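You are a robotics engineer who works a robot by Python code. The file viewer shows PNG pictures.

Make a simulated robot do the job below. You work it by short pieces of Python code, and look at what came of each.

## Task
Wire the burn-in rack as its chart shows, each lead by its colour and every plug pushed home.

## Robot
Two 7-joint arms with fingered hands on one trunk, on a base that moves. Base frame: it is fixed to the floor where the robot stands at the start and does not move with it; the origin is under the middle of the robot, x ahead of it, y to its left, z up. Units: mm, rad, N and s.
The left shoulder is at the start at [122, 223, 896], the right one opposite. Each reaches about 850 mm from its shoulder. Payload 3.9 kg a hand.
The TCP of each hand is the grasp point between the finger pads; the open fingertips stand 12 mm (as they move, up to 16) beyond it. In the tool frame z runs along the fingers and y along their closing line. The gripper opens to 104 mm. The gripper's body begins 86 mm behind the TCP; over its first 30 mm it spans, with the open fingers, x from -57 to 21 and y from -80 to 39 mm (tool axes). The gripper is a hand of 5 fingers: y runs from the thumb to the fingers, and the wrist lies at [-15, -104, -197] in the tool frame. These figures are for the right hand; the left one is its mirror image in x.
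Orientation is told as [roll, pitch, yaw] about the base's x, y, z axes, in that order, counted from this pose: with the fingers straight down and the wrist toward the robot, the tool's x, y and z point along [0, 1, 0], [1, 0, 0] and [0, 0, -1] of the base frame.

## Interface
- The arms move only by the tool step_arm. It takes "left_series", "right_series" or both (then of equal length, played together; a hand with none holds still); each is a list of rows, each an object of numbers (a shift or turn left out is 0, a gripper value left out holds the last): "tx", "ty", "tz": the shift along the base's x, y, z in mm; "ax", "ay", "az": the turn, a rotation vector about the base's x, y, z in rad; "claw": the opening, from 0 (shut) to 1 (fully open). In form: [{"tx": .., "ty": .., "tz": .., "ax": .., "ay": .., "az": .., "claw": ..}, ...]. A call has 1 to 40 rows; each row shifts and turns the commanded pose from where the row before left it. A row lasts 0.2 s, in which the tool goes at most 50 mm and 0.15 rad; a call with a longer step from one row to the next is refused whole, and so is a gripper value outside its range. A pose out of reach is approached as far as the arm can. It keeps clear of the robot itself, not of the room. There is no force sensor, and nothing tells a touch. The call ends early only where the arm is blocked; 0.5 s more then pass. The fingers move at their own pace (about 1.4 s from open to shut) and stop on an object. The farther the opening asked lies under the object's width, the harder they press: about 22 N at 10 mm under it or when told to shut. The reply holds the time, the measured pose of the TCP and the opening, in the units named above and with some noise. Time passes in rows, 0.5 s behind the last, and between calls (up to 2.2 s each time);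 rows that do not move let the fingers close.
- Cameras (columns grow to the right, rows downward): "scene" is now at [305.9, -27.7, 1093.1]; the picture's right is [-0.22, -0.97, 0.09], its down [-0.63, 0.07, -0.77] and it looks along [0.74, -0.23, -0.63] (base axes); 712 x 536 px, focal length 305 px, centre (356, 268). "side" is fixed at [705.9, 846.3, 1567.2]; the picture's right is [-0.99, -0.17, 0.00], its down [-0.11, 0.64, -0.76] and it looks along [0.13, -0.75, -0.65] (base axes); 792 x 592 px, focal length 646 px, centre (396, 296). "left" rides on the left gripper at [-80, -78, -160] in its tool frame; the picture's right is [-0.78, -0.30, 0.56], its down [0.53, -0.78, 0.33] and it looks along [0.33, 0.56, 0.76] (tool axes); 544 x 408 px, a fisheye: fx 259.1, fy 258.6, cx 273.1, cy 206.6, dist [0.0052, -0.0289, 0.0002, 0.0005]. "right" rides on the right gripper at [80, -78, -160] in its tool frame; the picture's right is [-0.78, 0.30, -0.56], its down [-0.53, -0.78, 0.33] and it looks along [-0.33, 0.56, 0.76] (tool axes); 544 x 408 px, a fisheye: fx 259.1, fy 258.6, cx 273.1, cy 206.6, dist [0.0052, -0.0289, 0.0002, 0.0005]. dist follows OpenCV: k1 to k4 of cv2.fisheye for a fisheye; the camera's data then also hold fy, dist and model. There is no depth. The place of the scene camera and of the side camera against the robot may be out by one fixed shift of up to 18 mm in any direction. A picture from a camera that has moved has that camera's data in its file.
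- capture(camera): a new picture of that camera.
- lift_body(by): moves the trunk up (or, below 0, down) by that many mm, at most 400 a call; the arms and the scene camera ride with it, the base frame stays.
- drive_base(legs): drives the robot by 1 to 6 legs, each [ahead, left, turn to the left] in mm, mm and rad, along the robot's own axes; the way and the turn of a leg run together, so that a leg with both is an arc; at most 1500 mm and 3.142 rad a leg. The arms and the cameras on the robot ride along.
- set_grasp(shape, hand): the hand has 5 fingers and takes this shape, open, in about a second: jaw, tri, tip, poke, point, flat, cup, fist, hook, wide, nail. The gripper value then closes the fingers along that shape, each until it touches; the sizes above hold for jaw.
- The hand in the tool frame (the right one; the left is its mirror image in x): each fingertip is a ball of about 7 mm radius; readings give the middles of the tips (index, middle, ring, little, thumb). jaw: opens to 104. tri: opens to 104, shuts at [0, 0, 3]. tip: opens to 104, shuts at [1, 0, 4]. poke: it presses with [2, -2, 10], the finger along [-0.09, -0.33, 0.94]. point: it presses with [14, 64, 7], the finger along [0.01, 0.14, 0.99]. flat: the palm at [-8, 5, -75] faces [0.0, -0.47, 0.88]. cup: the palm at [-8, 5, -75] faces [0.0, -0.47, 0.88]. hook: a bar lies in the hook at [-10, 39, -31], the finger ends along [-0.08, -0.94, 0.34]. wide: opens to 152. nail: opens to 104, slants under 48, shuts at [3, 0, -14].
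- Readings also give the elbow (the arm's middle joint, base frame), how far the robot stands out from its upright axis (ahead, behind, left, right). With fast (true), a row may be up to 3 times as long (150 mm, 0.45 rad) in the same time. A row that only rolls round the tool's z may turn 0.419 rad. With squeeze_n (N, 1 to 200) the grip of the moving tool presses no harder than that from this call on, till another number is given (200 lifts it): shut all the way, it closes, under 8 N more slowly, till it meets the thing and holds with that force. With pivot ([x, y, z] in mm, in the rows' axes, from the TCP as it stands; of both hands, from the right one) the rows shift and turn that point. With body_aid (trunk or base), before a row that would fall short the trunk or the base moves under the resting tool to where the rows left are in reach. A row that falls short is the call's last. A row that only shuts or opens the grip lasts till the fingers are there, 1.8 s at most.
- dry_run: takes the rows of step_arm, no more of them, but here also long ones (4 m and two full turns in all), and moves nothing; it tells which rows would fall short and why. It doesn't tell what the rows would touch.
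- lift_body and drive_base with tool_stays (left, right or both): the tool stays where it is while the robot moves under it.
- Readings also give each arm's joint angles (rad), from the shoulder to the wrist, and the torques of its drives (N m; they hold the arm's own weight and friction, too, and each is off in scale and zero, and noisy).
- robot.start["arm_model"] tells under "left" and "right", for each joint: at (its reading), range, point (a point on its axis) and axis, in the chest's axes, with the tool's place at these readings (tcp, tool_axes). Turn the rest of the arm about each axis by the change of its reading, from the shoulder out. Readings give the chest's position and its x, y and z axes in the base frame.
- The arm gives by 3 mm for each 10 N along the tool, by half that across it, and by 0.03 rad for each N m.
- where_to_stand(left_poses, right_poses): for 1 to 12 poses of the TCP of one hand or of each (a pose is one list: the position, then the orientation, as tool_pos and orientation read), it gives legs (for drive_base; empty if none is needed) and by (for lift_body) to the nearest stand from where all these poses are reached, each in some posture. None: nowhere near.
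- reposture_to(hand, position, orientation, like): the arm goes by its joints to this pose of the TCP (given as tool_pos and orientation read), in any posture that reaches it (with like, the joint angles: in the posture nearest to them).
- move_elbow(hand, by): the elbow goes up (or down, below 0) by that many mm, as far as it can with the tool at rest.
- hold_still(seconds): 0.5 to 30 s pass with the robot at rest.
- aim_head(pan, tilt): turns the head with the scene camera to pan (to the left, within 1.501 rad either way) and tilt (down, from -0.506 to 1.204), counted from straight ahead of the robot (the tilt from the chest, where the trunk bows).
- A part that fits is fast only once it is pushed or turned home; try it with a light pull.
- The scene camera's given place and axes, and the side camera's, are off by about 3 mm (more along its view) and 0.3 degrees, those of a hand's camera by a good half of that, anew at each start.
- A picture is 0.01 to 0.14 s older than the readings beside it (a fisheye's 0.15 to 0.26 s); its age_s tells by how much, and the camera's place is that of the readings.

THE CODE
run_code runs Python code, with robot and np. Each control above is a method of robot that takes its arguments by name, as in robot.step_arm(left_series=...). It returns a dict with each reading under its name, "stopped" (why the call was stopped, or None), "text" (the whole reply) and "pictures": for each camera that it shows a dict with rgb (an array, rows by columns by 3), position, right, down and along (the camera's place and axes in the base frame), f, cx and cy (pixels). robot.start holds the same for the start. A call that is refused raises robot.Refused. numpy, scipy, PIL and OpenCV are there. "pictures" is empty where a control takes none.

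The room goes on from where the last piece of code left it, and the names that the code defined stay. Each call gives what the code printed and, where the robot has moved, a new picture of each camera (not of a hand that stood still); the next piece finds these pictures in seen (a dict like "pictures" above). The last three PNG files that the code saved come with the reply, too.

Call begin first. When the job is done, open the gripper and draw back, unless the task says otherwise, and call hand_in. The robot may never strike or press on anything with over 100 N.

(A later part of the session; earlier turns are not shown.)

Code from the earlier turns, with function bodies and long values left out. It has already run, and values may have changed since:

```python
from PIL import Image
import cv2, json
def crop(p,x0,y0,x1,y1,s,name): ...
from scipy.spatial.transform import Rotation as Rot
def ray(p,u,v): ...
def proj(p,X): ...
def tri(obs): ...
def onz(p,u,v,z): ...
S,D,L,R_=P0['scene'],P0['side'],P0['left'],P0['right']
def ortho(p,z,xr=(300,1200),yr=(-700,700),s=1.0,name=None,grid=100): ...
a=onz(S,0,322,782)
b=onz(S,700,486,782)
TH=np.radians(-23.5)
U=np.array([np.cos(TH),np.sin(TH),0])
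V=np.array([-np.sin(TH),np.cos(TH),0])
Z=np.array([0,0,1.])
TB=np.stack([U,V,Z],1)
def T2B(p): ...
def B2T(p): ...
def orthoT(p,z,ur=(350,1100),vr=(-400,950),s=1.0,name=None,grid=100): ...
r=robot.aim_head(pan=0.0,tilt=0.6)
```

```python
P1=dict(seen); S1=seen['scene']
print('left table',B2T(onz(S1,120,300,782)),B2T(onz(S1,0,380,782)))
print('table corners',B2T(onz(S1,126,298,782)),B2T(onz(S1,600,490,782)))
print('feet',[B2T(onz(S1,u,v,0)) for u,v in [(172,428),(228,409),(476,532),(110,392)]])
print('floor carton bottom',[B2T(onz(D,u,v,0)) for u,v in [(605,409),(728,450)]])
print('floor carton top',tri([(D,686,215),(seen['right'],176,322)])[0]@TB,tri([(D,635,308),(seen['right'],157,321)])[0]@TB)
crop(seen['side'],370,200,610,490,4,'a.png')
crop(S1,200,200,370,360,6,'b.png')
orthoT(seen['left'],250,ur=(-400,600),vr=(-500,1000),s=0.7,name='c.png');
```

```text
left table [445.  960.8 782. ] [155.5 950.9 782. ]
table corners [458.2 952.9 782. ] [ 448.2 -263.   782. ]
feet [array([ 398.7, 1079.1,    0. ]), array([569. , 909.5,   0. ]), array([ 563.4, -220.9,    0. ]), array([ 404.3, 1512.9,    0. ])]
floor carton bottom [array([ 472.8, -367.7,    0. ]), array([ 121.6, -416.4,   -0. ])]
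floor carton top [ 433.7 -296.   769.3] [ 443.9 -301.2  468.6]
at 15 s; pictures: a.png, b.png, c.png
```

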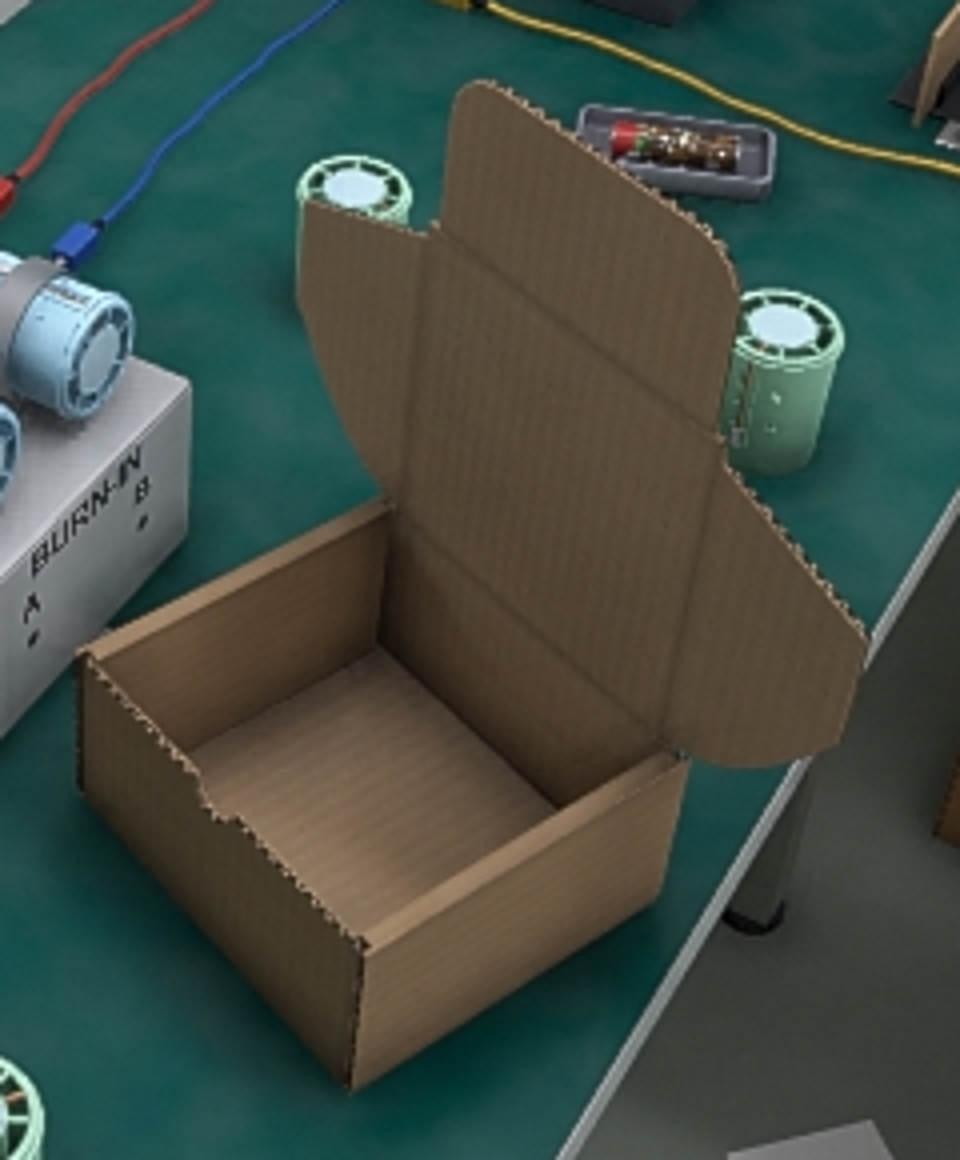

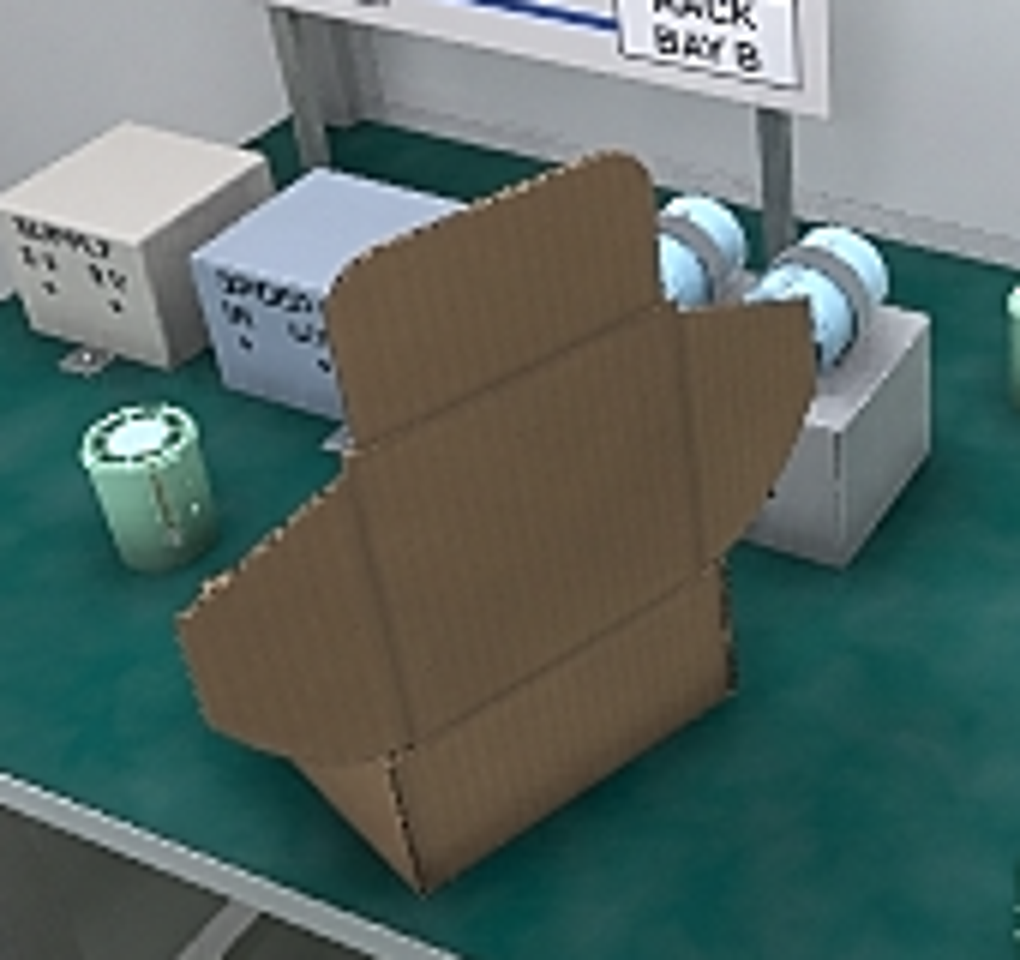

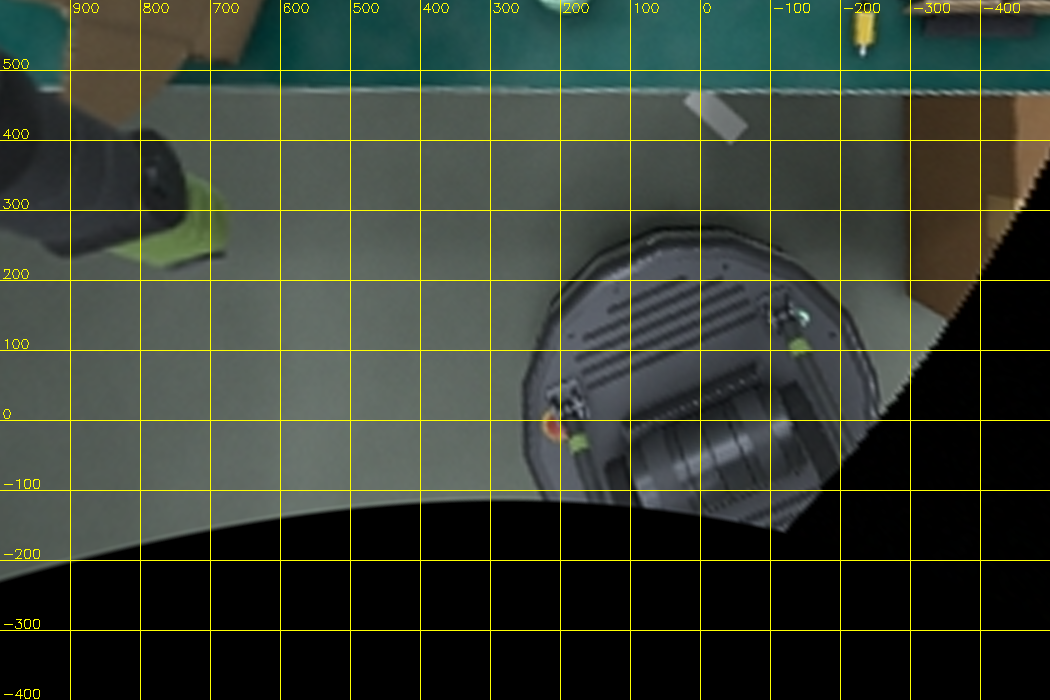

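```python
D1=seen['side']
def ca(x,y): return (D1,370+x/4-0.5,200+y/4-0.5)
def cb(x,y): return (S1,200+x/6-0.5,200+y/6-0.5)
for n,a,b in [('far flap tip',(308,203),(805,300)),('near flap tip',(868,645),(180,620)),('near fold',(722,440),(355,455)),('far fold',(437,228),(672,305)),('near hinge',(685,757),(393,755)),('far hinge',(390,503),(720,562)),('near bottom',(657,900),(422,893)),('top near',(715,240),(350,262)),('top far',(490,82),(600,155))]:
    X,e=tri([ca(*a),cb(*b)]); print(n,B2T(X),e)
for n,a,b in [('5V',(285,815),(50,289)),('9V',(360,736),(117,306)),('IN',(485,602),(246,342)),('LOW',(549,533),(324,365))]:
    X,e=tri([(D,80+a[0]/2.5-.5,230+a[1]/2.5-.5),cb(*b)]); print(n,B2T(X),e)
print([B2T(onz(*ca(*p),782)) for p in [(352,1090),(657,900),(80,790)]])
print([B2T(onz(*ca(*p),847)) for p in [(368,945),(685,757),(80,652),(390,503)]])
```

```text
far flap tip [679.  354.2 977.1] [0.4 0.4]
near flap tip [417.8 458.3 976.9] [0.9 0.9]
near fold [ 484.   429.7 1009. ] [0.7 0.7]
far fold [ 614.   378.2 1007.3] [0.3 0.3]
near hinge [472.2 435.5 867.7] [0.8 0.8]
far hinge [624.1 374.8 866. ] [1.5 1.5]
near bottom [470.2 436.  787.9] [0.1 0.1]
top near [ 499.3  426.2 1080.7] [0.1 0.1]
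top far [ 595.   389.  1081.7] [0.9 0.9]
5V [720.5 871.1 829. ] [0.3 0.3]
9V [720.6 821.6 829.2] [0.4 0.4]
IN [720.4 728.9 829.4] [0.4 0.4]
LOW [720.5 675.6 828.8] [0.1 0.1]
[array([526.9, 567.7, 782. ]), array([471.3, 431.4, 782. ]), array([683.4, 506. , 782. ])]
[array([532.5, 554.9, 847. ]), array([476.2, 417.5, 847. ]), array([690.3, 495. , 847. ]), array([631. , 357.6, 847. ])]
at 15 s; pictures: none, as the robot has not moved
```

```python
R0=np.array([[0,1,0],[1,0,0],[0,0,-1.]])
def o2R(o): return Rot.from_euler('xyz',o).as_matrix()@R0
def R2o(R): return Rot.from_matrix(R@R0.T).as_euler('xyz')
ST={'r':r}
def upd(r):
    ST['r']=r
    if r.get('stopped'): print('STOPPED:',r['stopped'])
    return r
def pose(h,r=None):
    r=r or ST['r']; return np.array(r[h+'_tool_pos'],float),o2R(r[h+'_orientation'])
def rx(a): return Rot.from_rotvec([a,0,0]).as_matrix()
def ry(a): return Rot.from_rotvec([0,a,0]).as_matrix()
def rz(a): return Rot.from_rotvec([0,0,a]).as_matrix()
dg=np.radians
def RT(yaw=0,tilt=0,pitch=0):
    # table-frame yaw (deg); tilt about the closing line (tool y), pitch about tool x
    return TB@rz(dg(yaw))@R0@ry(dg(tilt))@rx(dg(pitch))
def mkrows(p0,Ra,p1,Rb,step=35,astep=0.12,n=None):
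    dp=np.asarray(p1)-p0; dr=Rot.from_matrix(Rb@Ra.T).as_rotvec()
    if n is None: n=max(1,int(np.ceil(max(np.linalg.norm(dp)/step,np.linalg.norm(dr)/astep))))
    return [dict(tx=dp[0]/n,ty=dp[1]/n,tz=dp[2]/n,ax=dr[0]/n,ay=dr[1]/n,az=dr[2]/n) for i in range(n)]
def fl(rows): return [{k:float(v) for k,v in x.items()} for x in rows]
def path(h,wps,step=35,astep=0.12):
    p,R=pose(h);rows=[]
    for q,Q in wps:
        q=p if q is None else T2B(q); Q=R if Q is None else Q
        rows+=mkrows(p,R,q,Q,step,astep);p,R=q,Q
    return fl(rows)
def go(h,*wps,step=35,astep=0.12,claw=None,**kw):
    rows=path(h,wps,step,astep)
    if claw is not None: rows[0]['claw']=claw
    for i in range(0,len(rows),40):
        r=upd(robot.step_arm(**{h+'_series':rows[i:i+40]},**kw))
        if r.get('stopped'): break
    info(h); return r
def dry(h,*wps):
    p,R=pose(h);rows=[]
    for q,Q in wps:
        q=p if q is None else T2B(q); Q=R if Q is None else Q
        rows+=mkrows(p,R,q,Q,100,0.3);p,R=q,Q
    return robot.dry_run(**{h+'_series':fl(rows)})['text']
def rel(h,d=(0,0,0),w=(0,0,0),step=10,astep=0.1,claw=None,quiet=False,**kw):
    d=T2B(d);w=T2B(w);n=max(1,int(np.ceil(max(np.linalg.norm(d)/step,np.linalg.norm(w)/astep))))
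    rows=fl([dict(tx=d[0]/n,ty=d[1]/n,tz=d[2]/n,ax=w[0]/n,ay=w[1]/n,az=w[2]/n) for i in range(n)])
    if claw is not None: rows[0]['claw']=claw
    r=upd(robot.step_arm(**{h+'_series':rows},**kw))
    if not quiet: info(h)
    return r
def grip(h,c,**kw):
    r=upd(robot.step_arm(**{h+'_series':[{'claw':float(c)}]},**kw)); print(h,'opening',r[h+'_opening'],r[h+'_fingertips']); return r
def info(h):
    r=ST['r'];p,R=pose(h)
    print(h,'T',B2T(p),'ypr',np.degrees(Rot.from_matrix(TB.T@R@R0.T).as_euler('ZYX')),'open',r[h+'_opening'],'q',[round(x,2) for x in r[h+'_joint angles']],'elb',B2T(r[h+'_elbow']))
def base():
    r=ST['r'];b=r['robot x, y, heading'];print('base T',B2T([b[0],b[1],0])[:2],'hdg',round(np.degrees(b[2]-TH),1),'chest',B2T(r['chest position']),r['trunk travel left (down, up)'],r['stands out'])
def drive(u,v,hd=0,**kw):
    b=ST['r']['robot x, y, heading'];d=T2B([u,v,0])[:2]-np.array(b[:2]);c,s=np.cos(b[2]),np.sin(b[2])
    legs=[[float(c*d[0]+s*d[1]),float(-s*d[0]+c*d[1]),0.0]]
    dh=TH+dg(hd)-b[2]
    if abs(dh)>0.01: legs.append([0,0,float(dh)])
    if np.linalg.norm(d)<3: legs=legs[1:]
    r=upd(robot.drive_base(legs=legs,**kw));base();return r
print(robot.dry_run(left_series=fl(mkrows(*pose('left'),np.array([400,230,1150.]),R0,100,.3)))['text'])
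print(robot.dry_run(right_series=fl(mkrows(*pose('right'),np.array([400,-230,1150.]),R0,100,.3)))['text'])
```

```text
every row is in reach
left fingertips at the last pose, as now bent (base frame): [[458.0, 225.0, 1148.0], [459.0, 242.0, 1147.0], [460.0, 259.0, 1151.0], [457.0, 274.0, 1170.0], [341.0, 231.0, 1149.0]]
every row is in reach
right fingertips at the last pose, as now bent (base frame): [[416.0, -228.0, 1146.0], [397.0, -238.0, 1197.0], [394.0, -254.0, 1205.0], [393.0, -265.0, 1212.0], [384.0, -229.0, 1147.0]]
at 15 s; pictures: scene, side
```

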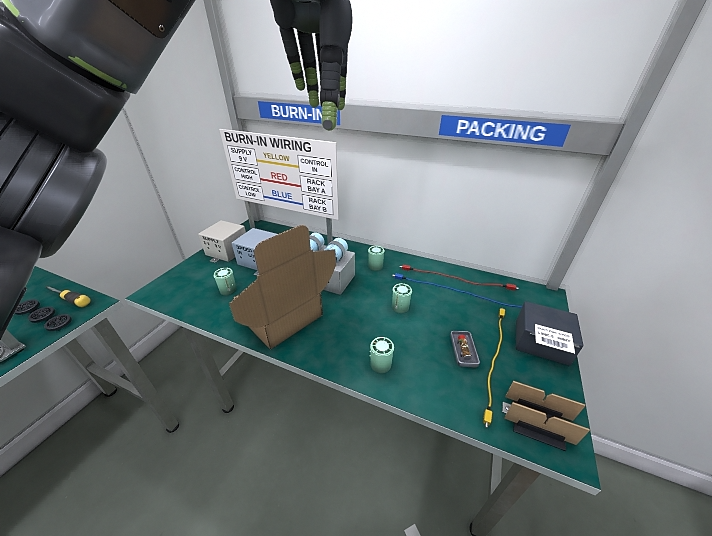

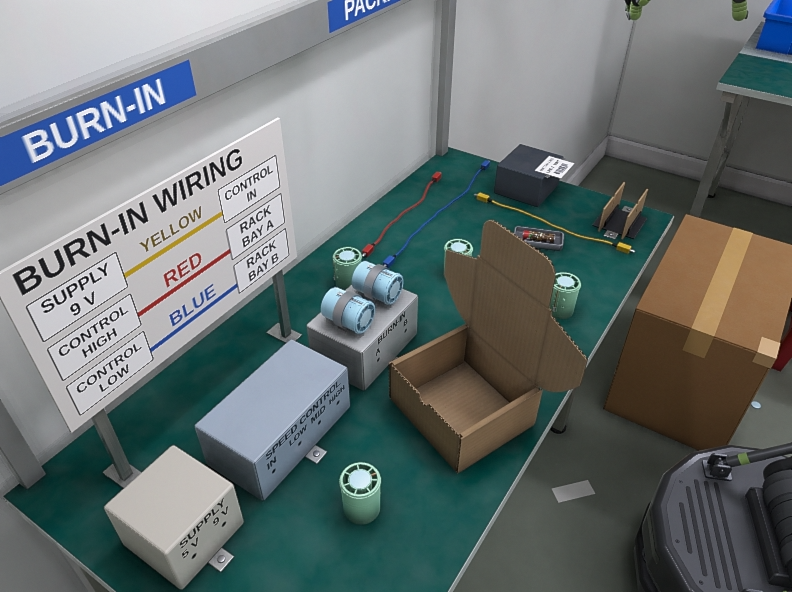

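```python
AM=robot.start['arm_model']
def fk(h,q,full=False):
    m=AM[h];Rm=np.eye(3);t=np.zeros(3);pts=[]
    for i in range(7):
        a=np.array(m['axis'][i]);a/=np.linalg.norm(a);p=np.array(m['point'][i])
        pts.append(Rm@p+t)
        Q=Rot.from_rotvec(a*(q[i]-m['at'][i])).as_matrix()
        t=Rm@(p-Q@p)+t;Rm=Rm@Q
    P=Rm@np.array(m['tcp'])+t;Rr=Rm@np.array(m['tool_axes']).T
    return (P,Rr,np.array(pts)) if full else (P,Rr)
def chest(r=None):
    r=r or ST['r'];return np.array(r['chest position'],float),np.array(r['chest axes']).T
from scipy.optimize import least_squares
def ik(h,P,R,q0,ch=None,wq=0.0):
    c,C=ch or chest();Pc=C.T@(P-c);Rc=C.T@R;rg=np.array(AM[h]['range'])
    def f(q):
        p,Q=fk(h,q);return np.r_[(p-Pc)/100,Rot.from_matrix(Q@Rc.T).as_rotvec()*3,1e-2*(q-q0)]
    s=least_squares(f,np.clip(q0,rg[:,0]+.06,rg[:,1]-.06),bounds=(rg[:,0]+.05,rg[:,1]-.05),max_nfev=60)
    e=np.linalg.norm(s.fun[:6]);pts=fk(h,s.x,True)[2]@C.T+c
    return s.x,e,pts
c,C=chest()
for h in ['left','right']:
    p,Q=fk(h,ST['r'][h+'_joint angles']);print(C@p+c,pose(h)[0])
a=mkrows(*pose('left'),np.array([400,230,1150.]),R0,n=10);b=mkrows(*pose('right'),np.array([400,-230,1150.]),R0,n=10)
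r=upd(robot.step_arm(left_series=fl(a),right_series=fl(b)));info('left');info('right')
drive(60,100,0)
```

```text
[ 499.6   22.1 1331. ] [ 502.7   21.1 1330.2]
[ 335.1 -348.8 1366.2] [ 338.6 -350.7 1365.7]
left T [ 275.2  371.2 1150.6] ypr [23.5 -0.3 -0.3] open 103.7 q [1.86, 1.09, -1.25, 2.2, 1.41, -1.65, 1.09] elb [ -37.6  537.2 1235.5]
right T [ 458.4  -49.  1149. ] ypr [23.4 -0.2 -0.5] open 17.8 q [-0.18, 2.33, 0.55, 2.21, 1.72, -0.94, 1.1] elb [ 258.1 -382.3 1410.3]
base T [57.4 96.6] hdg 0.1 chest [  39.3   98.3 1185.9] [-300.0, 91.0] [476.0, 368.0, 574.0, 530.0]
at 21 s; pictures: scene, right, left, side
```

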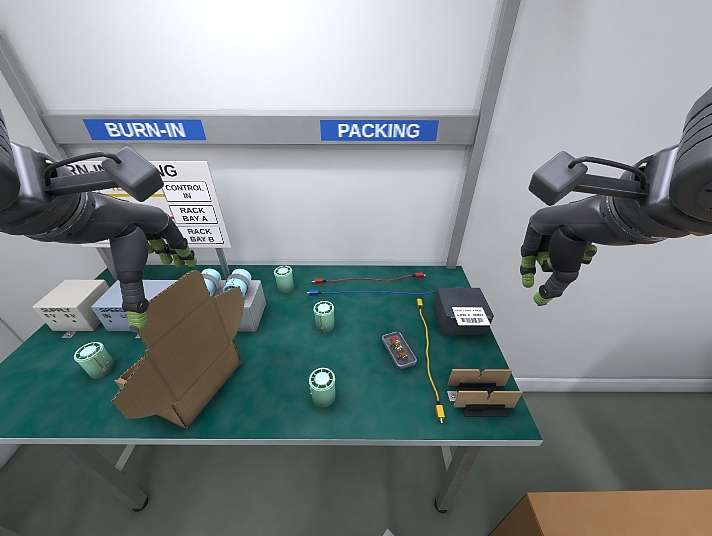

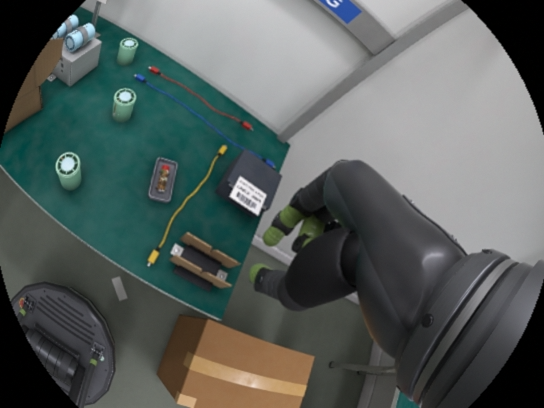

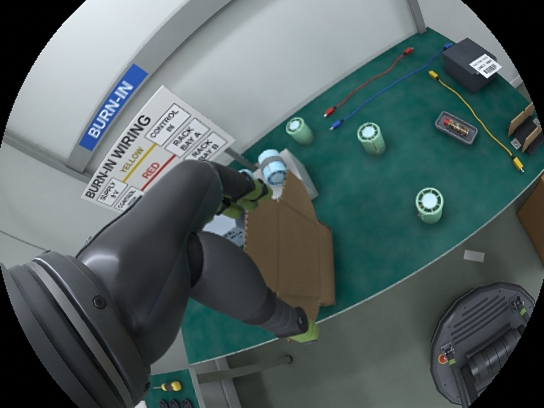

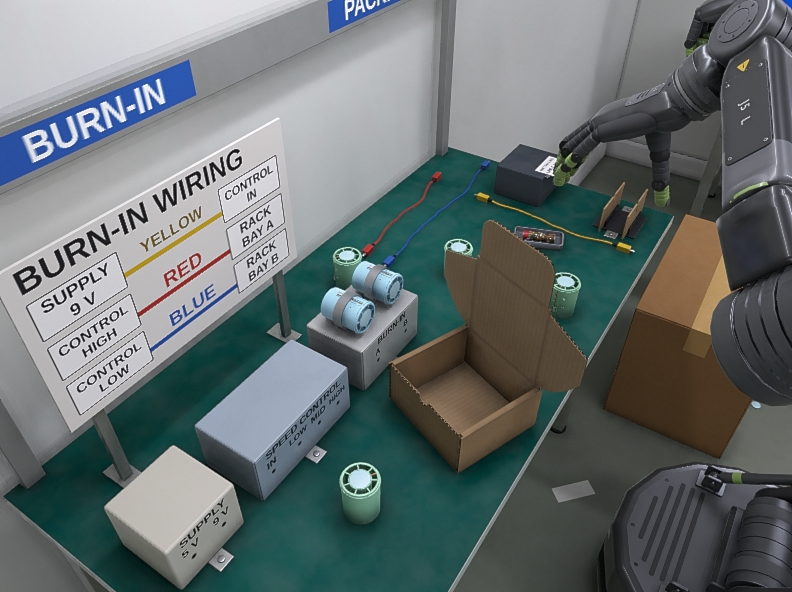

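```python
rng=np.random.default_rng(0)
def iks(h,p,R,ch,n=25,show=4):
    rg=np.array(AM[h]['range']);out=[]
    for i in range(n):
        q0=rg[:,0]+(rg[:,1]-rg[:,0])*rng.uniform(.2,.8,7)
        q,e,pts=ik(h,T2B(p),R,q0,ch)
        if e<0.02:
            mg=np.min(np.minimum(q-rg[:,0],rg[:,1]-q)); out.append((mg,q,pts))
    out.sort(key=lambda x:-x[0])
    for mg,q,pts in out[:show]: print('   mg %.2f'%mg,[round(x,2) for x in q.tolist()],'elb',B2T(pts[3]),'wr',B2T(pts[5]))
    return out
ch=(T2B([200,500,1185]),TB)
for n,R in [('A right tilt30',RT(-90,30)),('A right tilt-30',RT(-90,-30)),('B right tilt-30',RT(90,-30)),('down',RT(0))]:
    print(n,'z axis',B2T(R[:,2]),'x',B2T(R[:,0]));iks('right',[690,470,825],R,ch)
```

```text
A right tilt30 z axis [ 0.5  0.  -0.9] x [0.9 0.  0.5]
   mg 0.22 [1.43, -0.04, -2.05, 1.48, -2.1, 1.79, 0.24] elb [ 560.2  307.3 1130.4] wr [578.3 574.4 988.2]
   mg 0.06 [0.38, -0.26, -0.7, 1.48, -0.81, -1.94, 2.18] elb [368.  374.9 900. ] wr [578.4 574.3 988.3]
   mg 0.06 [0.32, -0.34, -0.61, 1.48, -0.94, -1.86, 2.11] elb [348.8 397.1 900.3] wr [578.4 574.3 988.3]
   mg 0.05 [0.31, -0.35, -0.59, 1.48, 2.19, 1.85, -1.04] elb [346.1 400.6 900.7] wr [578.4 574.4 988.2]
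A right tilt-30 z axis [-0.5 -0.  -0.9] x [ 0.9  0.  -0.5]
B right tilt-30 z axis [ 0.5 -0.  -0.9] x [-0.9  0.  -0.5]
   mg 0.69 [0.42, 0.32, -0.61, 1.82, 0.74, -1.18, -1.04] elb [380.5 186.9 904.2] wr [ 604.4  365.5 1003.2]
   mg 0.69 [0.55, 0.46, -0.81, 1.82, 0.81, -1.04, -0.88] elb [405.8 146.7 935.9] wr [ 604.4  365.6 1003.2]
   mg 0.69 [0.82, 0.61, -1.2, 1.82, 0.88, -0.81, -0.63] elb [ 447.9  106.1 1001. ] wr [ 604.5  365.5 1003.3]
   mg 0.69 [0.48, 0.39, -0.71, 1.82, 0.78, -1.11, -0.96] elb [393.3 164.9 919.4] wr [ 604.4  365.6 1003.2]
down z axis [ 0.  0. -1.] x [-0.  1.  0.]
   mg 0.59 [1.11, 0.42, -1.54, 1.8, 0.48, -1.41, 1.46] elb [ 513.   162.  1049.2] wr [ 585.7  455.  1022.2]
   mg 0.56 [1.02, 0.42, -1.44, 1.8, 0.43, -1.45, 1.39] elb [ 502.4  163.6 1028.4] wr [ 585.7  454.9 1022.2]
   mg 0.55 [1.01, 0.41, -1.42, 1.8, 0.42, -1.45, 1.37] elb [ 500.3  164.1 1024.6] wr [ 585.7  454.9 1022.2]
   mg 0.45 [0.68, 0.3, -1.02, 1.8, 0.19, -1.56, 1.04] elb [446.6 196.7 945.6] wr [ 585.7  454.9 1022.2]
at 21 s; pictures: none, as the robot has not moved
```

```python
r=upd(robot.aim_head(pan=0.0,tilt=0.75))
o=iks('right',[470,-130,1100],RT(0),chest(),show=6)
o=iks('right',[480,-150,880],RT(0),chest(),show=6)
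o=iks('left',[400,330,1150],RT(0),chest(),show=6)
info('right');info('left')
```

```text
mg 0.27 [1.69, 1.1, -1.24, 2.24, 1.27, -1.59, 1.1] elb [ 242.5 -406.6 1206.1] wr [ 365.6 -145.1 1297.2]
   mg 0.27 [1.7, 1.1, -1.26, 2.24, 1.27, -1.58, 1.11] elb [ 241.6 -406.9 1208.4] wr [ 365.6 -145.1 1297.2]
   mg 0.27 [1.78, 1.11, -1.35, 2.25, -1.85, 1.54, -2.02] elb [ 237.7 -408.2 1218.5] wr [ 365.5 -144.9 1297.2]
   mg 0.14 [1.24, 0.93, -0.7, 2.25, -2.01, 1.87, -2.15] elb [ 275.  -379.4 1127.9] wr [ 365.6 -144.9 1297.2]
   mg 0.05 [-0.2, 2.52, 0.32, 2.24, 1.61, -0.64, 1.24] elb [ 157.5 -310.  1443.2] wr [ 365.6 -145.1 1297.2]
   mg 0.05 [-0.2, 2.52, 0.32, 2.24, 1.61, -0.64, 1.24] elb [ 157.4 -310.  1443.2] wr [ 365.6 -145.1 1297.2]
   mg 0.30 [0.51, 0.99, -0.67, 2.21, 0.58, -1.38, 0.91] elb [ 179.8 -389.9 1022.8] wr [ 375.6 -165.1 1077.2]
   mg 0.30 [0.43, 0.92, -0.56, 2.21, 0.56, -1.42, 0.84] elb [ 173.9 -378.4 1002. ] wr [ 375.6 -165.1 1077.2]
   mg 0.30 [0.49, 0.97, -0.65, 2.21, 0.58, -1.39, 0.9] elb [ 178.8 -388.1 1019.3] wr [ 375.6 -165.1 1077.2]
   mg 0.30 [0.29, 0.73, -0.34, 2.21, 0.48, -1.54, 0.64] elb [ 161.  -337.5  950.6] wr [ 375.6 -165.1 1077.2]
   mg 0.30 [0.25, 0.62, -0.24, 2.21, 0.43, -1.59, 0.53] elb [ 156.2 -310.2  926.8] wr [ 375.6 -165.1 1077.2]
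   mg 0.30 [0.83, 1.12, -1.08, 2.21, 0.63, -1.25, 1.1] elb [ 198.4 -410.9 1082. ] wr [ 375.7 -165.1 1077.2]
   mg 0.14 [1.69, 1.11, -0.94, 2.37, 1.48, -1.82, 1.18] elb [ 236.   608.2 1209.5] wr [ 295.6  344.9 1347.2]
   mg 0.14 [0.11, 2.41, 0.34, 2.38, 1.85, -0.82, 1.08] elb [  76.5  535.5 1434. ] wr [ 295.6  345.  1347.2]
   mg 0.14 [0.1, 2.4, 0.35, 2.38, 1.84, -0.84, 1.09] elb [  78.7  539.4 1430.6] wr [ 295.6  345.  1347.2]
   mg 0.14 [0.04, 2.3, 0.44, 2.38, 1.78, -0.95, 1.12] elb [  92.1  560.7 1409.5] wr [ 295.6  345.  1347.2]
   mg 0.14 [1.91, 1.16, -1.2, 2.38, 1.52, -1.71, 1.19] elb [ 215.6  615.3 1236.1] wr [ 295.6  344.9 1347.2]
   mg 0.14 [0.03, 2.29, 0.45, 2.38, 1.78, -0.96, 1.13] elb [  93.6  562.8 1407.2] wr [ 295.6  345.  1347.2]
right T [ 460.5 -130.6 1150.3] ypr [ 0.1  0.  -0.4] open 17.8 q [-0.18, 2.33, 0.55, 2.21, 1.72, -0.94, 1.1] elb [ 146.6 -353.1 1411. ]
left T [ 459.4  329.1 1150.4] ypr [ 0.1 -0.1 -0.2] open 103.7 q [1.86, 1.08, -1.25, 2.2, 1.42, -1.66, 1.08] elb [ 242.3  601.8 1235.1]
at 22 s; pictures: scene, side
```

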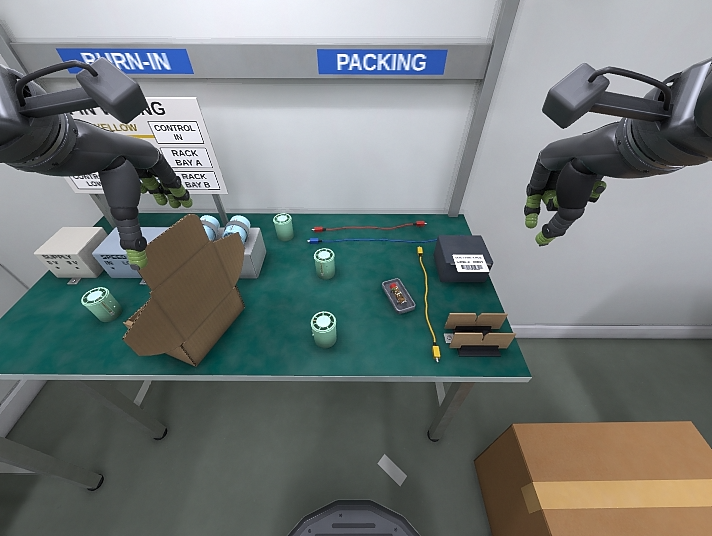

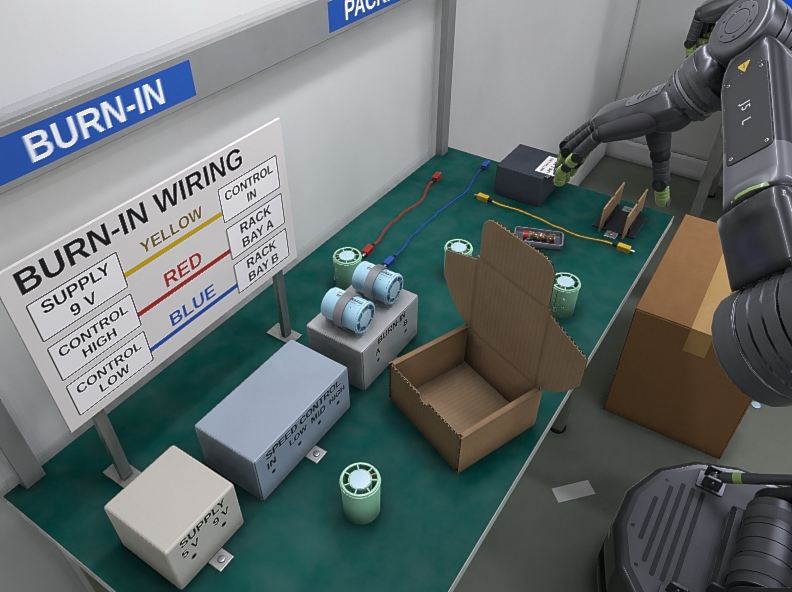

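```python
def repost(h,p,R,like=None):
    kw={} if like is None else {'like':[float(x) for x in like]}
    r=upd(robot.reposture_to(hand=h,position=[float(x) for x in T2B(p)],orientation=[float(x) for x in R2o(R)],**kw));info(h);return r
repost('right',[470,-130,1080],RT(0),[1.3,1.0,-1.0,2.2,1.1,-1.6,1.0])
go('right',([480,-140,900],RT(0)))
```

```text
right T [ 470.2 -130.  1080.8] ypr [ 0.1 -0.1  0.1] open 17.8 q [1.36, 1.04, -0.92, 2.28, 1.16, -1.71, 1.06] elb [ 256.1 -400.8 1149.3]
right T [ 479.4 -139.4  898.1] ypr [ 0.1 -0.1  0.2] open 17.8 q [0.94, 1.11, -1.13, 2.25, 0.67, -1.31, 1.13] elb [ 212.2 -414.1 1092.2]
at 27 s; pictures: scene, right, side
```

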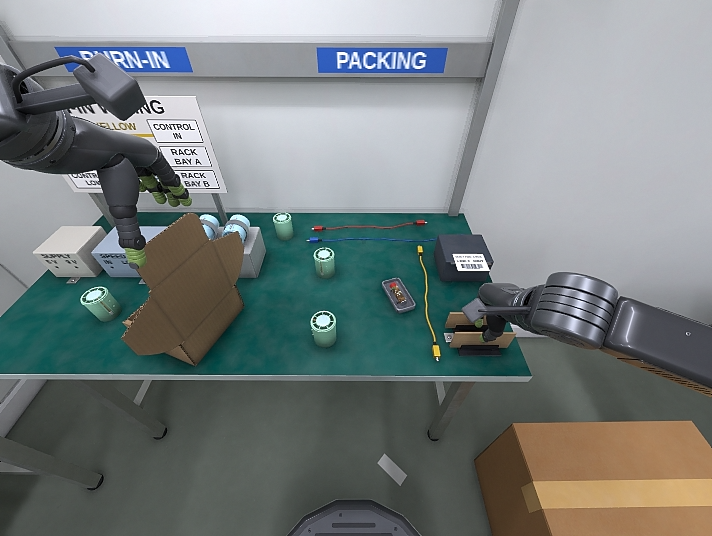

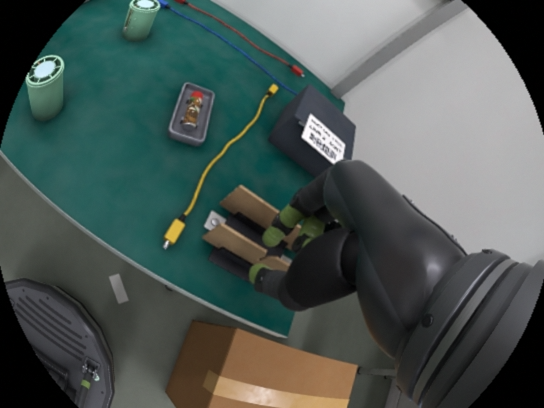

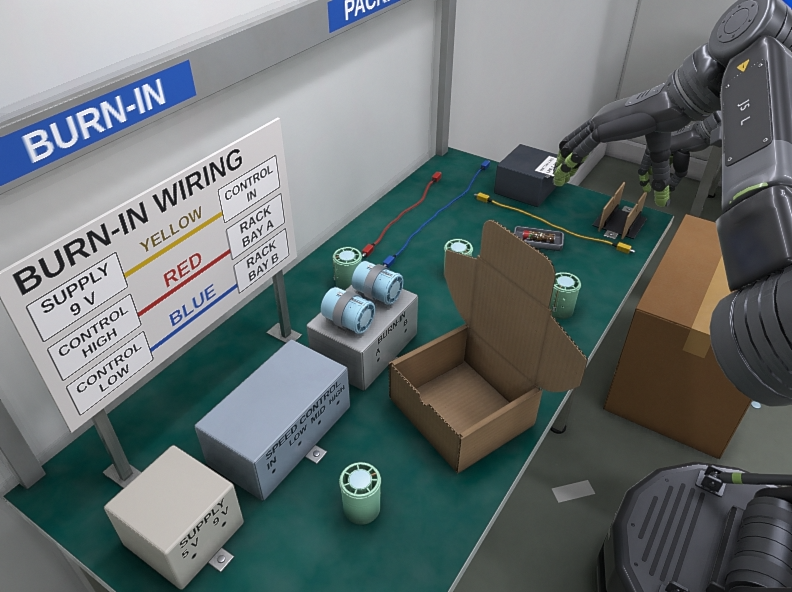

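```python
PICS={}
def snap(cam,name=None,n=1):
    ps=[robot.capture(camera=cam) for i in range(n)]
    ps=[p['pictures'][cam] for p in ps]
    p=dict(ps[-1])
    if n>1:
        p['rgb']=np.clip(np.mean([x['rgb'].astype(float) for x in ps],0)+.5,0,255).astype(np.uint8)
        for k in ['position','right','down','along']: p[k]=np.mean([x[k] for x in ps],0)
    if name: PICS[name]=p
    return p
PICS['y0']=seen['right']
print(dry('right',([540,-60,920],RT(45,-20)),([580,-20,900],RT(90,-40)),([580,-20,840],RT(90,-40))))
go('right',([540,-60,920],RT(45,-20)),([580,-20,900],RT(90,-40)),([580,-20,845],RT(90,-40)))
r=robot.capture(camera='right');print(r.keys(),r['text'])
```

```text
every row is in reach
right fingertips at the last pose, as now bent (base frame): [[531.0, -238.0, 837.0], [501.0, -245.0, 883.0], [506.0, -250.0, 899.0], [509.0, -253.0, 912.0], [519.0, -267.0, 839.0]]
right T [580.3 -19.7 847.6] ypr [ 90.    0.1 -40.3] open 17.8 q [1.12, 0.85, -1.5, 1.8, 0.97, -0.46, -0.69] elb [ 281.9 -358.  1078.6]
dict_keys(['stopped', 'text', 'taken', 'pictures']) taken
at 32 s; pictures: scene, right, side
```

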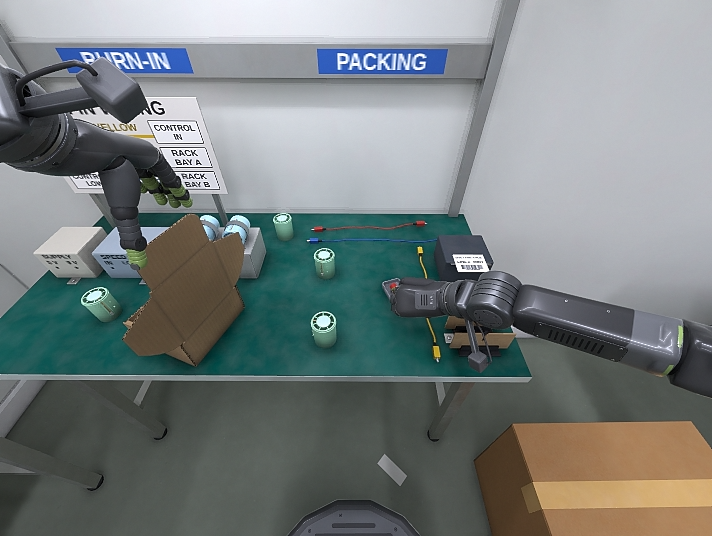

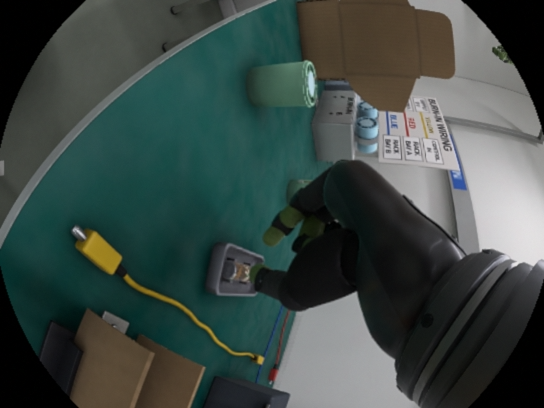

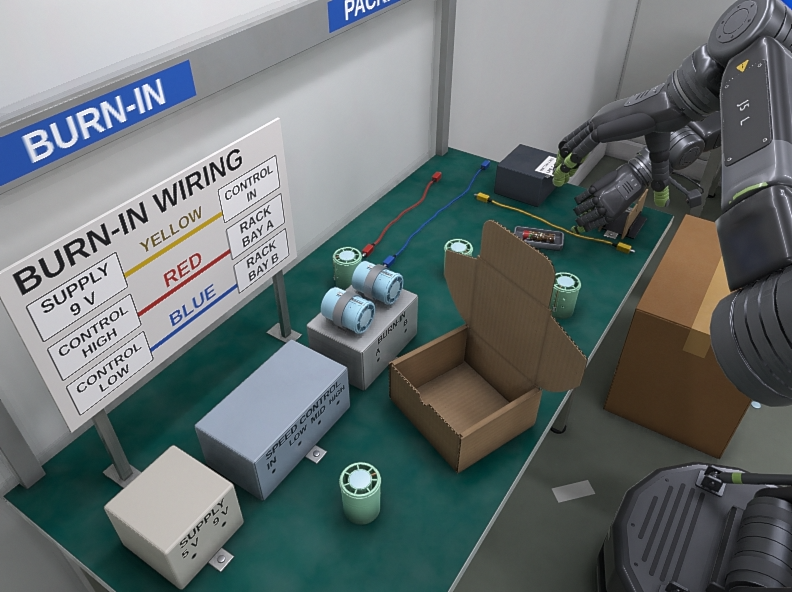

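```python
def view(p,X,half=40,size=640,gain=None,up=None,name=None):
    # upright virtual pinhole looking at table-frame point X; +-half mm at that distance
    X=T2B(X);o=np.array(p['position'],float);a=X-o;dist=np.linalg.norm(a);a/=dist
    upv=Z if up is None else T2B(up)
    rt=np.cross(a,upv);rt/=np.linalg.norm(rt);dn=np.cross(a,rt)
    f=size/2/half*dist
    uu,vv=np.meshgrid(np.arange(size)-size/2,np.arange(size)-size/2)
    Pt=o+(a+uu[...,None]/f*rt+vv[...,None]/f*dn)*dist
    uv=proj(p,Pt).astype(np.float32)
    im=cv2.remap(p['rgb'],uv[...,0],uv[...,1],cv2.INTER_CUBIC).astype(float)
    if gain is None: gain=min(2.5,235/max(1,np.percentile(im,99.5)))
    im=np.ascontiguousarray(np.clip(im*gain,0,255).astype(np.uint8))
    v=dict(position=o,right=rt,down=dn,along=a,f=f,cx=size/2,cy=size/2,rgb=im,dist_mm=dist)
    if name: show([v],name)
    return v
def show(vs,name='a.png',ticks=True):
    ims=[]
    for v in vs:
        im=v['rgb'].copy() if isinstance(v,dict) else v.copy()
        if ticks:
            for t in range(0,im.shape[1],100):
                cv2.line(im,(t,0),(t,8),(255,255,255),1);cv2.putText(im,str(t),(t+2,18),0,0.4,(255,255,255),1)
            for t in range(100,im.shape[0],100):
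                cv2.line(im,(0,t),(8,t),(255,255,255),1);cv2.putText(im,str(t),(10,t+4),0,0.4,(255,255,255),1)
        ims.append(im)
    Image.fromarray(np.hstack(ims)).save(name)
p1=snap('right','y1',4)
rel('right',(-20,50,0),step=25)
p2=snap('right','y2',4)
v1=view(p1,[503,-80,790],30);v2=view(p2,[503,-80,790],30);v0=view(PICS['y0'],[503,-80,790],30)
show([v1,v2],'a.png');show([v0],'b.png')
```

```text
right T [560.3  28.8 846.8] ypr [ 89.9   0.2 -40.3] open 17.8 q [1.05, 0.76, -1.44, 1.87, 0.74, -0.58, -0.48] elb [ 295.1 -335.8 1052.5]
at 33 s; pictures: scene, right, side, a.png, b.png
```

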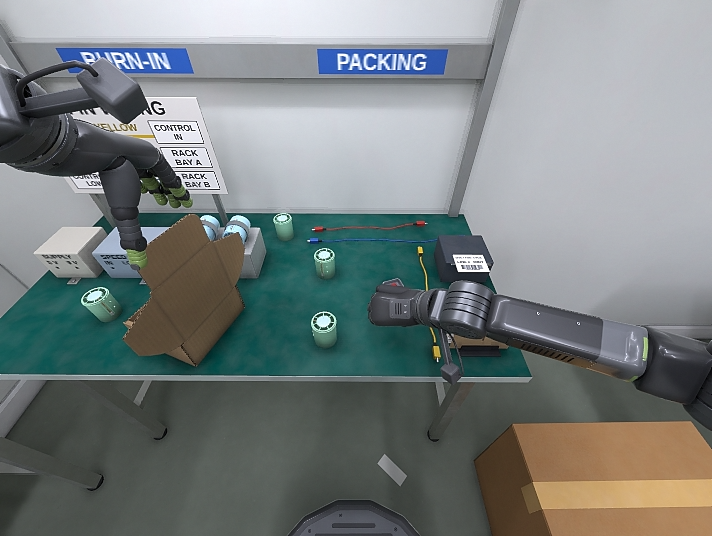

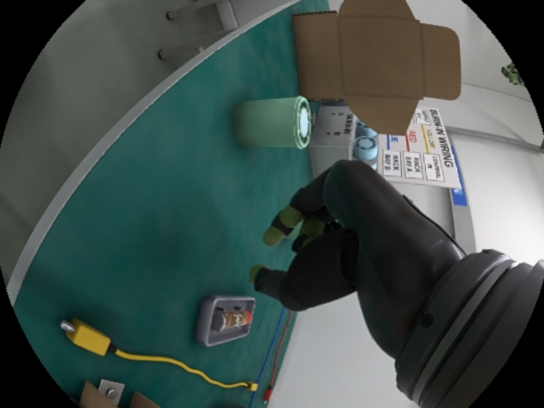

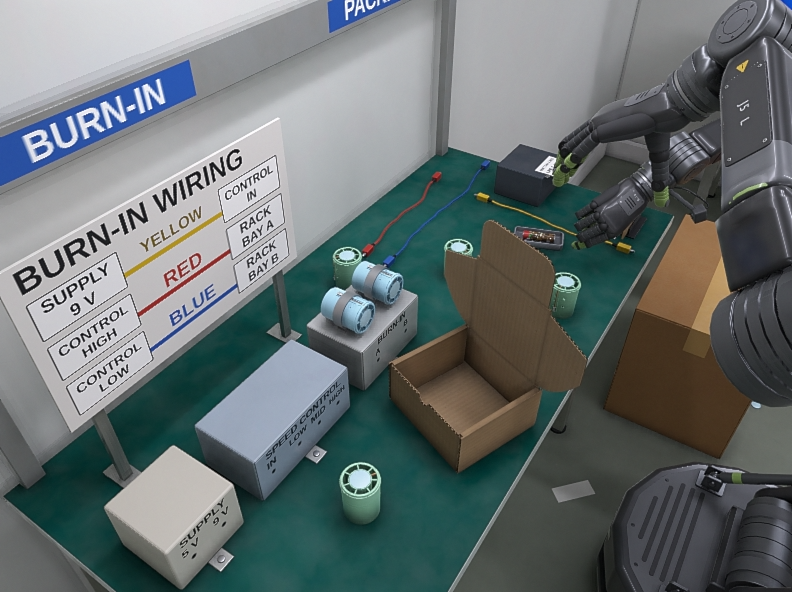

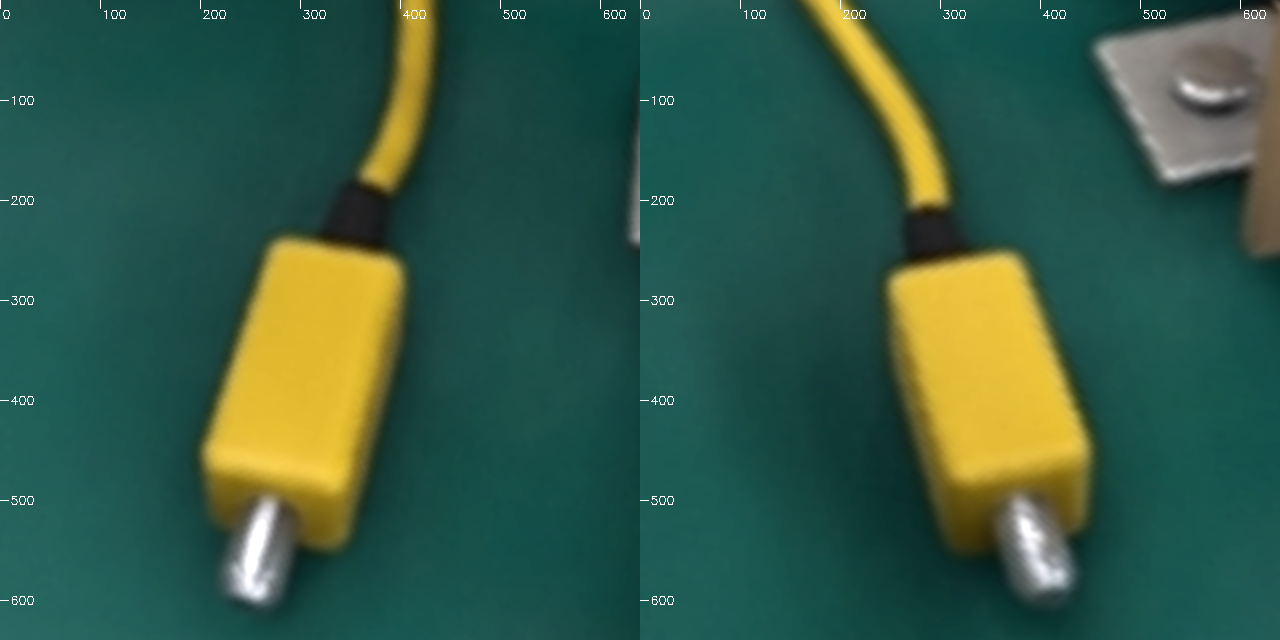

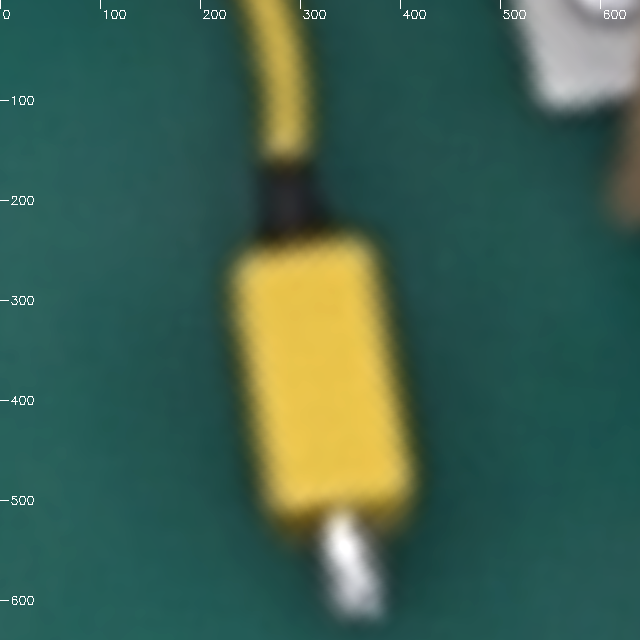

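```python
def tT(*obs):
    X,e=tri(obs);return B2T(X),e
for n,a,b,c in [('front top L',(202,450),(305,475),(268,508)),('front top R',(347,475),(452,448),(415,488)),('rear top L',(272,237),(247,268),(230,255)),('rear top R',(406,257),(380,250),(372,233)),('pin tip',(250,580),(405,578),(358,598)),('boot end',(375,190),(290,215),(285,168))]:
    print(n,tT((v1,*a),(v2,*b)),tT((v1,*a),(v2,*b),(v0,*c)))
print('bottom',tT((v1,345,550),(v2,445,528)),tT((v1,208,525),(v2,310,555)))
```

```text
front top L (array([485.1, -73.3, 792.3]), array([0.7, 0.7])) (array([485.3, -72.7, 791.8]), array([0.7, 1. , 1. ]))
front top R (array([484.7, -86.2, 792.4]), array([1., 1.])) (array([484.4, -85.8, 792.8]), array([1. , 1.1, 0.7]))
rear top L (array([508.7, -74.3, 793.5]), array([0.4, 0.4])) (array([510.1, -73.8, 791.8]), array([0.2, 1. , 1. ]))
rear top R (array([508.9, -87.2, 792.6]), array([0.9, 0.9])) (array([509.9, -87. , 791.6]), array([0.7, 1.1, 0.6]))
pin tip (array([476. , -79.5, 787.3]), array([0.8, 0.8])) (array([476.7, -79.2, 786.3]), array([0.6, 1.1, 0.8]))
boot end (array([522.3, -81.9, 785.6]), array([0.7, 0.7])) (array([520.6, -81.2, 787.3]), array([1.2, 0.7, 1.3]))
bottom (array([484.1, -86.3, 780.5]), array([0.5, 0.5])) (array([483.8, -73.5, 781.4]), array([0.4, 0.4]))
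at 33 s; pictures: none, as the robot has not moved
```

```python
go('right',([540,-20,950],RT(90,-40)),([420,-130,1150],RT(0)))
go('left',([420,300,1150],RT(0)))
drive(40,480,0)
r=upd(robot.aim_head(pan=1.0,tilt=0.8)); PICS['hl']=r['pictures']['scene']
Image.fromarray(PICS['hl']['rgb']).save('a.png')
r=upd(robot.aim_head(pan=0.0,tilt=0.75))
```

```text
right T [ 418.8 -130.2 1149.1] ypr [-0.  -0.3  0.1] open 17.8 q [1.66, 1.07, -0.94, 2.33, 1.44, -1.83, 1.16] elb [ 247.9 -406.2 1203.8]
left T [ 420.7  299.2 1152.3] ypr [ 0.1 -0.1 -0.1] open 103.7 q [1.91, 1.03, -1.22, 2.32, 1.48, -1.73, 1.25] elb [ 256.4  593.5 1245.7]
base T [ 45.2 479.4] hdg 0.1 chest [  23.6  477.3 1184.4] [-298.0, 93.0] [436.0, 369.0, 563.0, 575.0]
Traceback (most recent call last):
  File "code16", line 5, in <module>
    r=upd(robot.aim_head(pan=1.0,tilt=0.8)); PICS['hl']=r['pictures']['scene']
                                                        ~~~~~~~~~~~~~^^^^^^^^^
KeyError: 'scene'
at 44 s; pictures: scene, right, left, side
```

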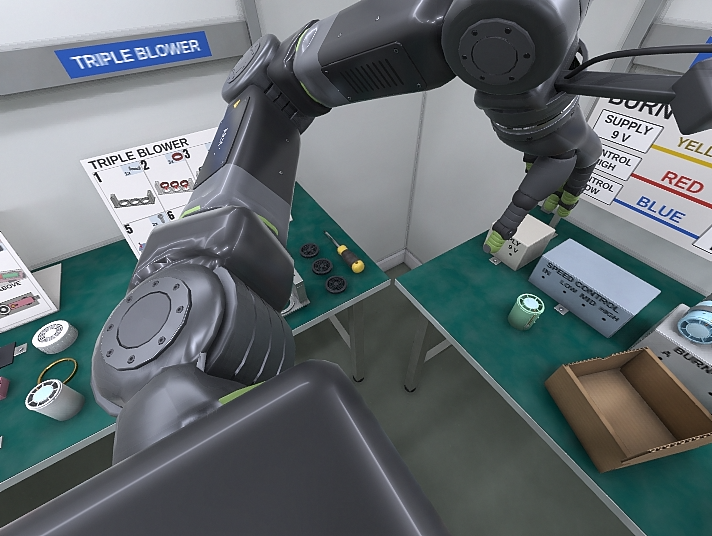

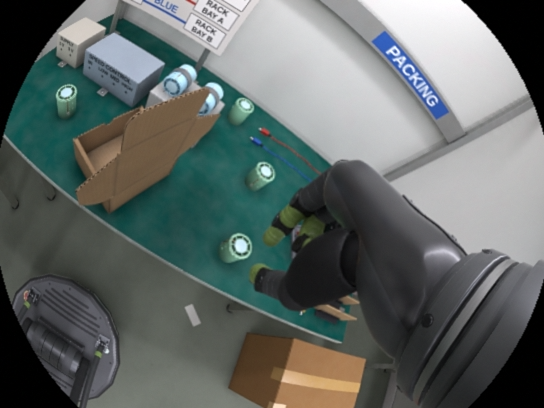

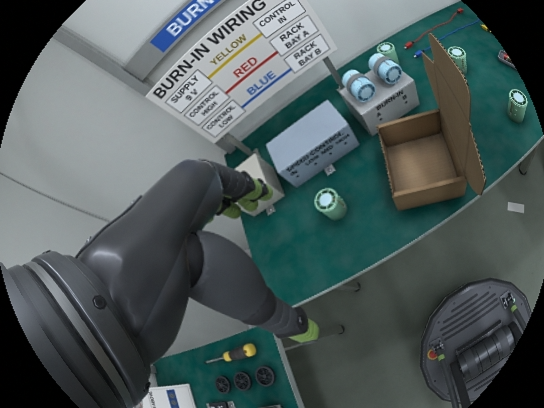

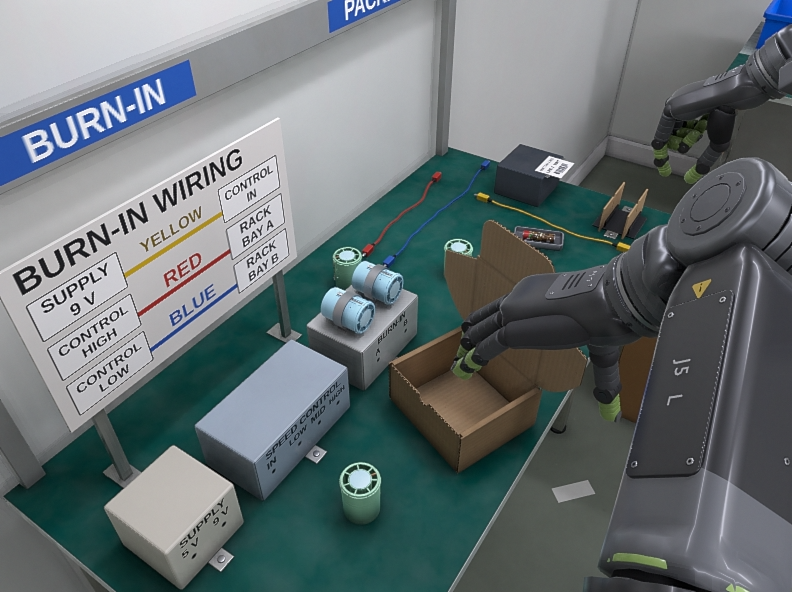

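```python
PICS['carton0_left']=seen['left'];PICS['carton0_side']=D
r=upd(robot.aim_head(pan=0.0,tilt=0.75))
drive(50,90,0)
go('right',([480,-80,1000],RT(50,-10)),([490,-80,880],RT(87.5,-20)),claw=0.3)
print(ST['r']['right_fingertips'])
```

```text
base T [48.5 88. ] hdg -0.1 chest [  28.    82.2 1184.5] [-298.0, 93.0] [436.0, 369.0, 559.0, 579.0]
right T [490.2 -76.6 881.9] ypr [ 87.6  -0.1 -20.1] open 31.7 q [1.06, 1.03, -1.26, 1.98, 1.42, -0.82, -0.8] elb [ 234.8 -409.1 1090.3]
[[-0.8, 23.0, 3.4], [-9.1, -3.6, -47.0], [-25.3, -7.5, -54.6], [-36.1, -8.3, -62.1], [1.0, -22.8, 2.8]]
at 51 s; pictures: scene, right, left, side
```

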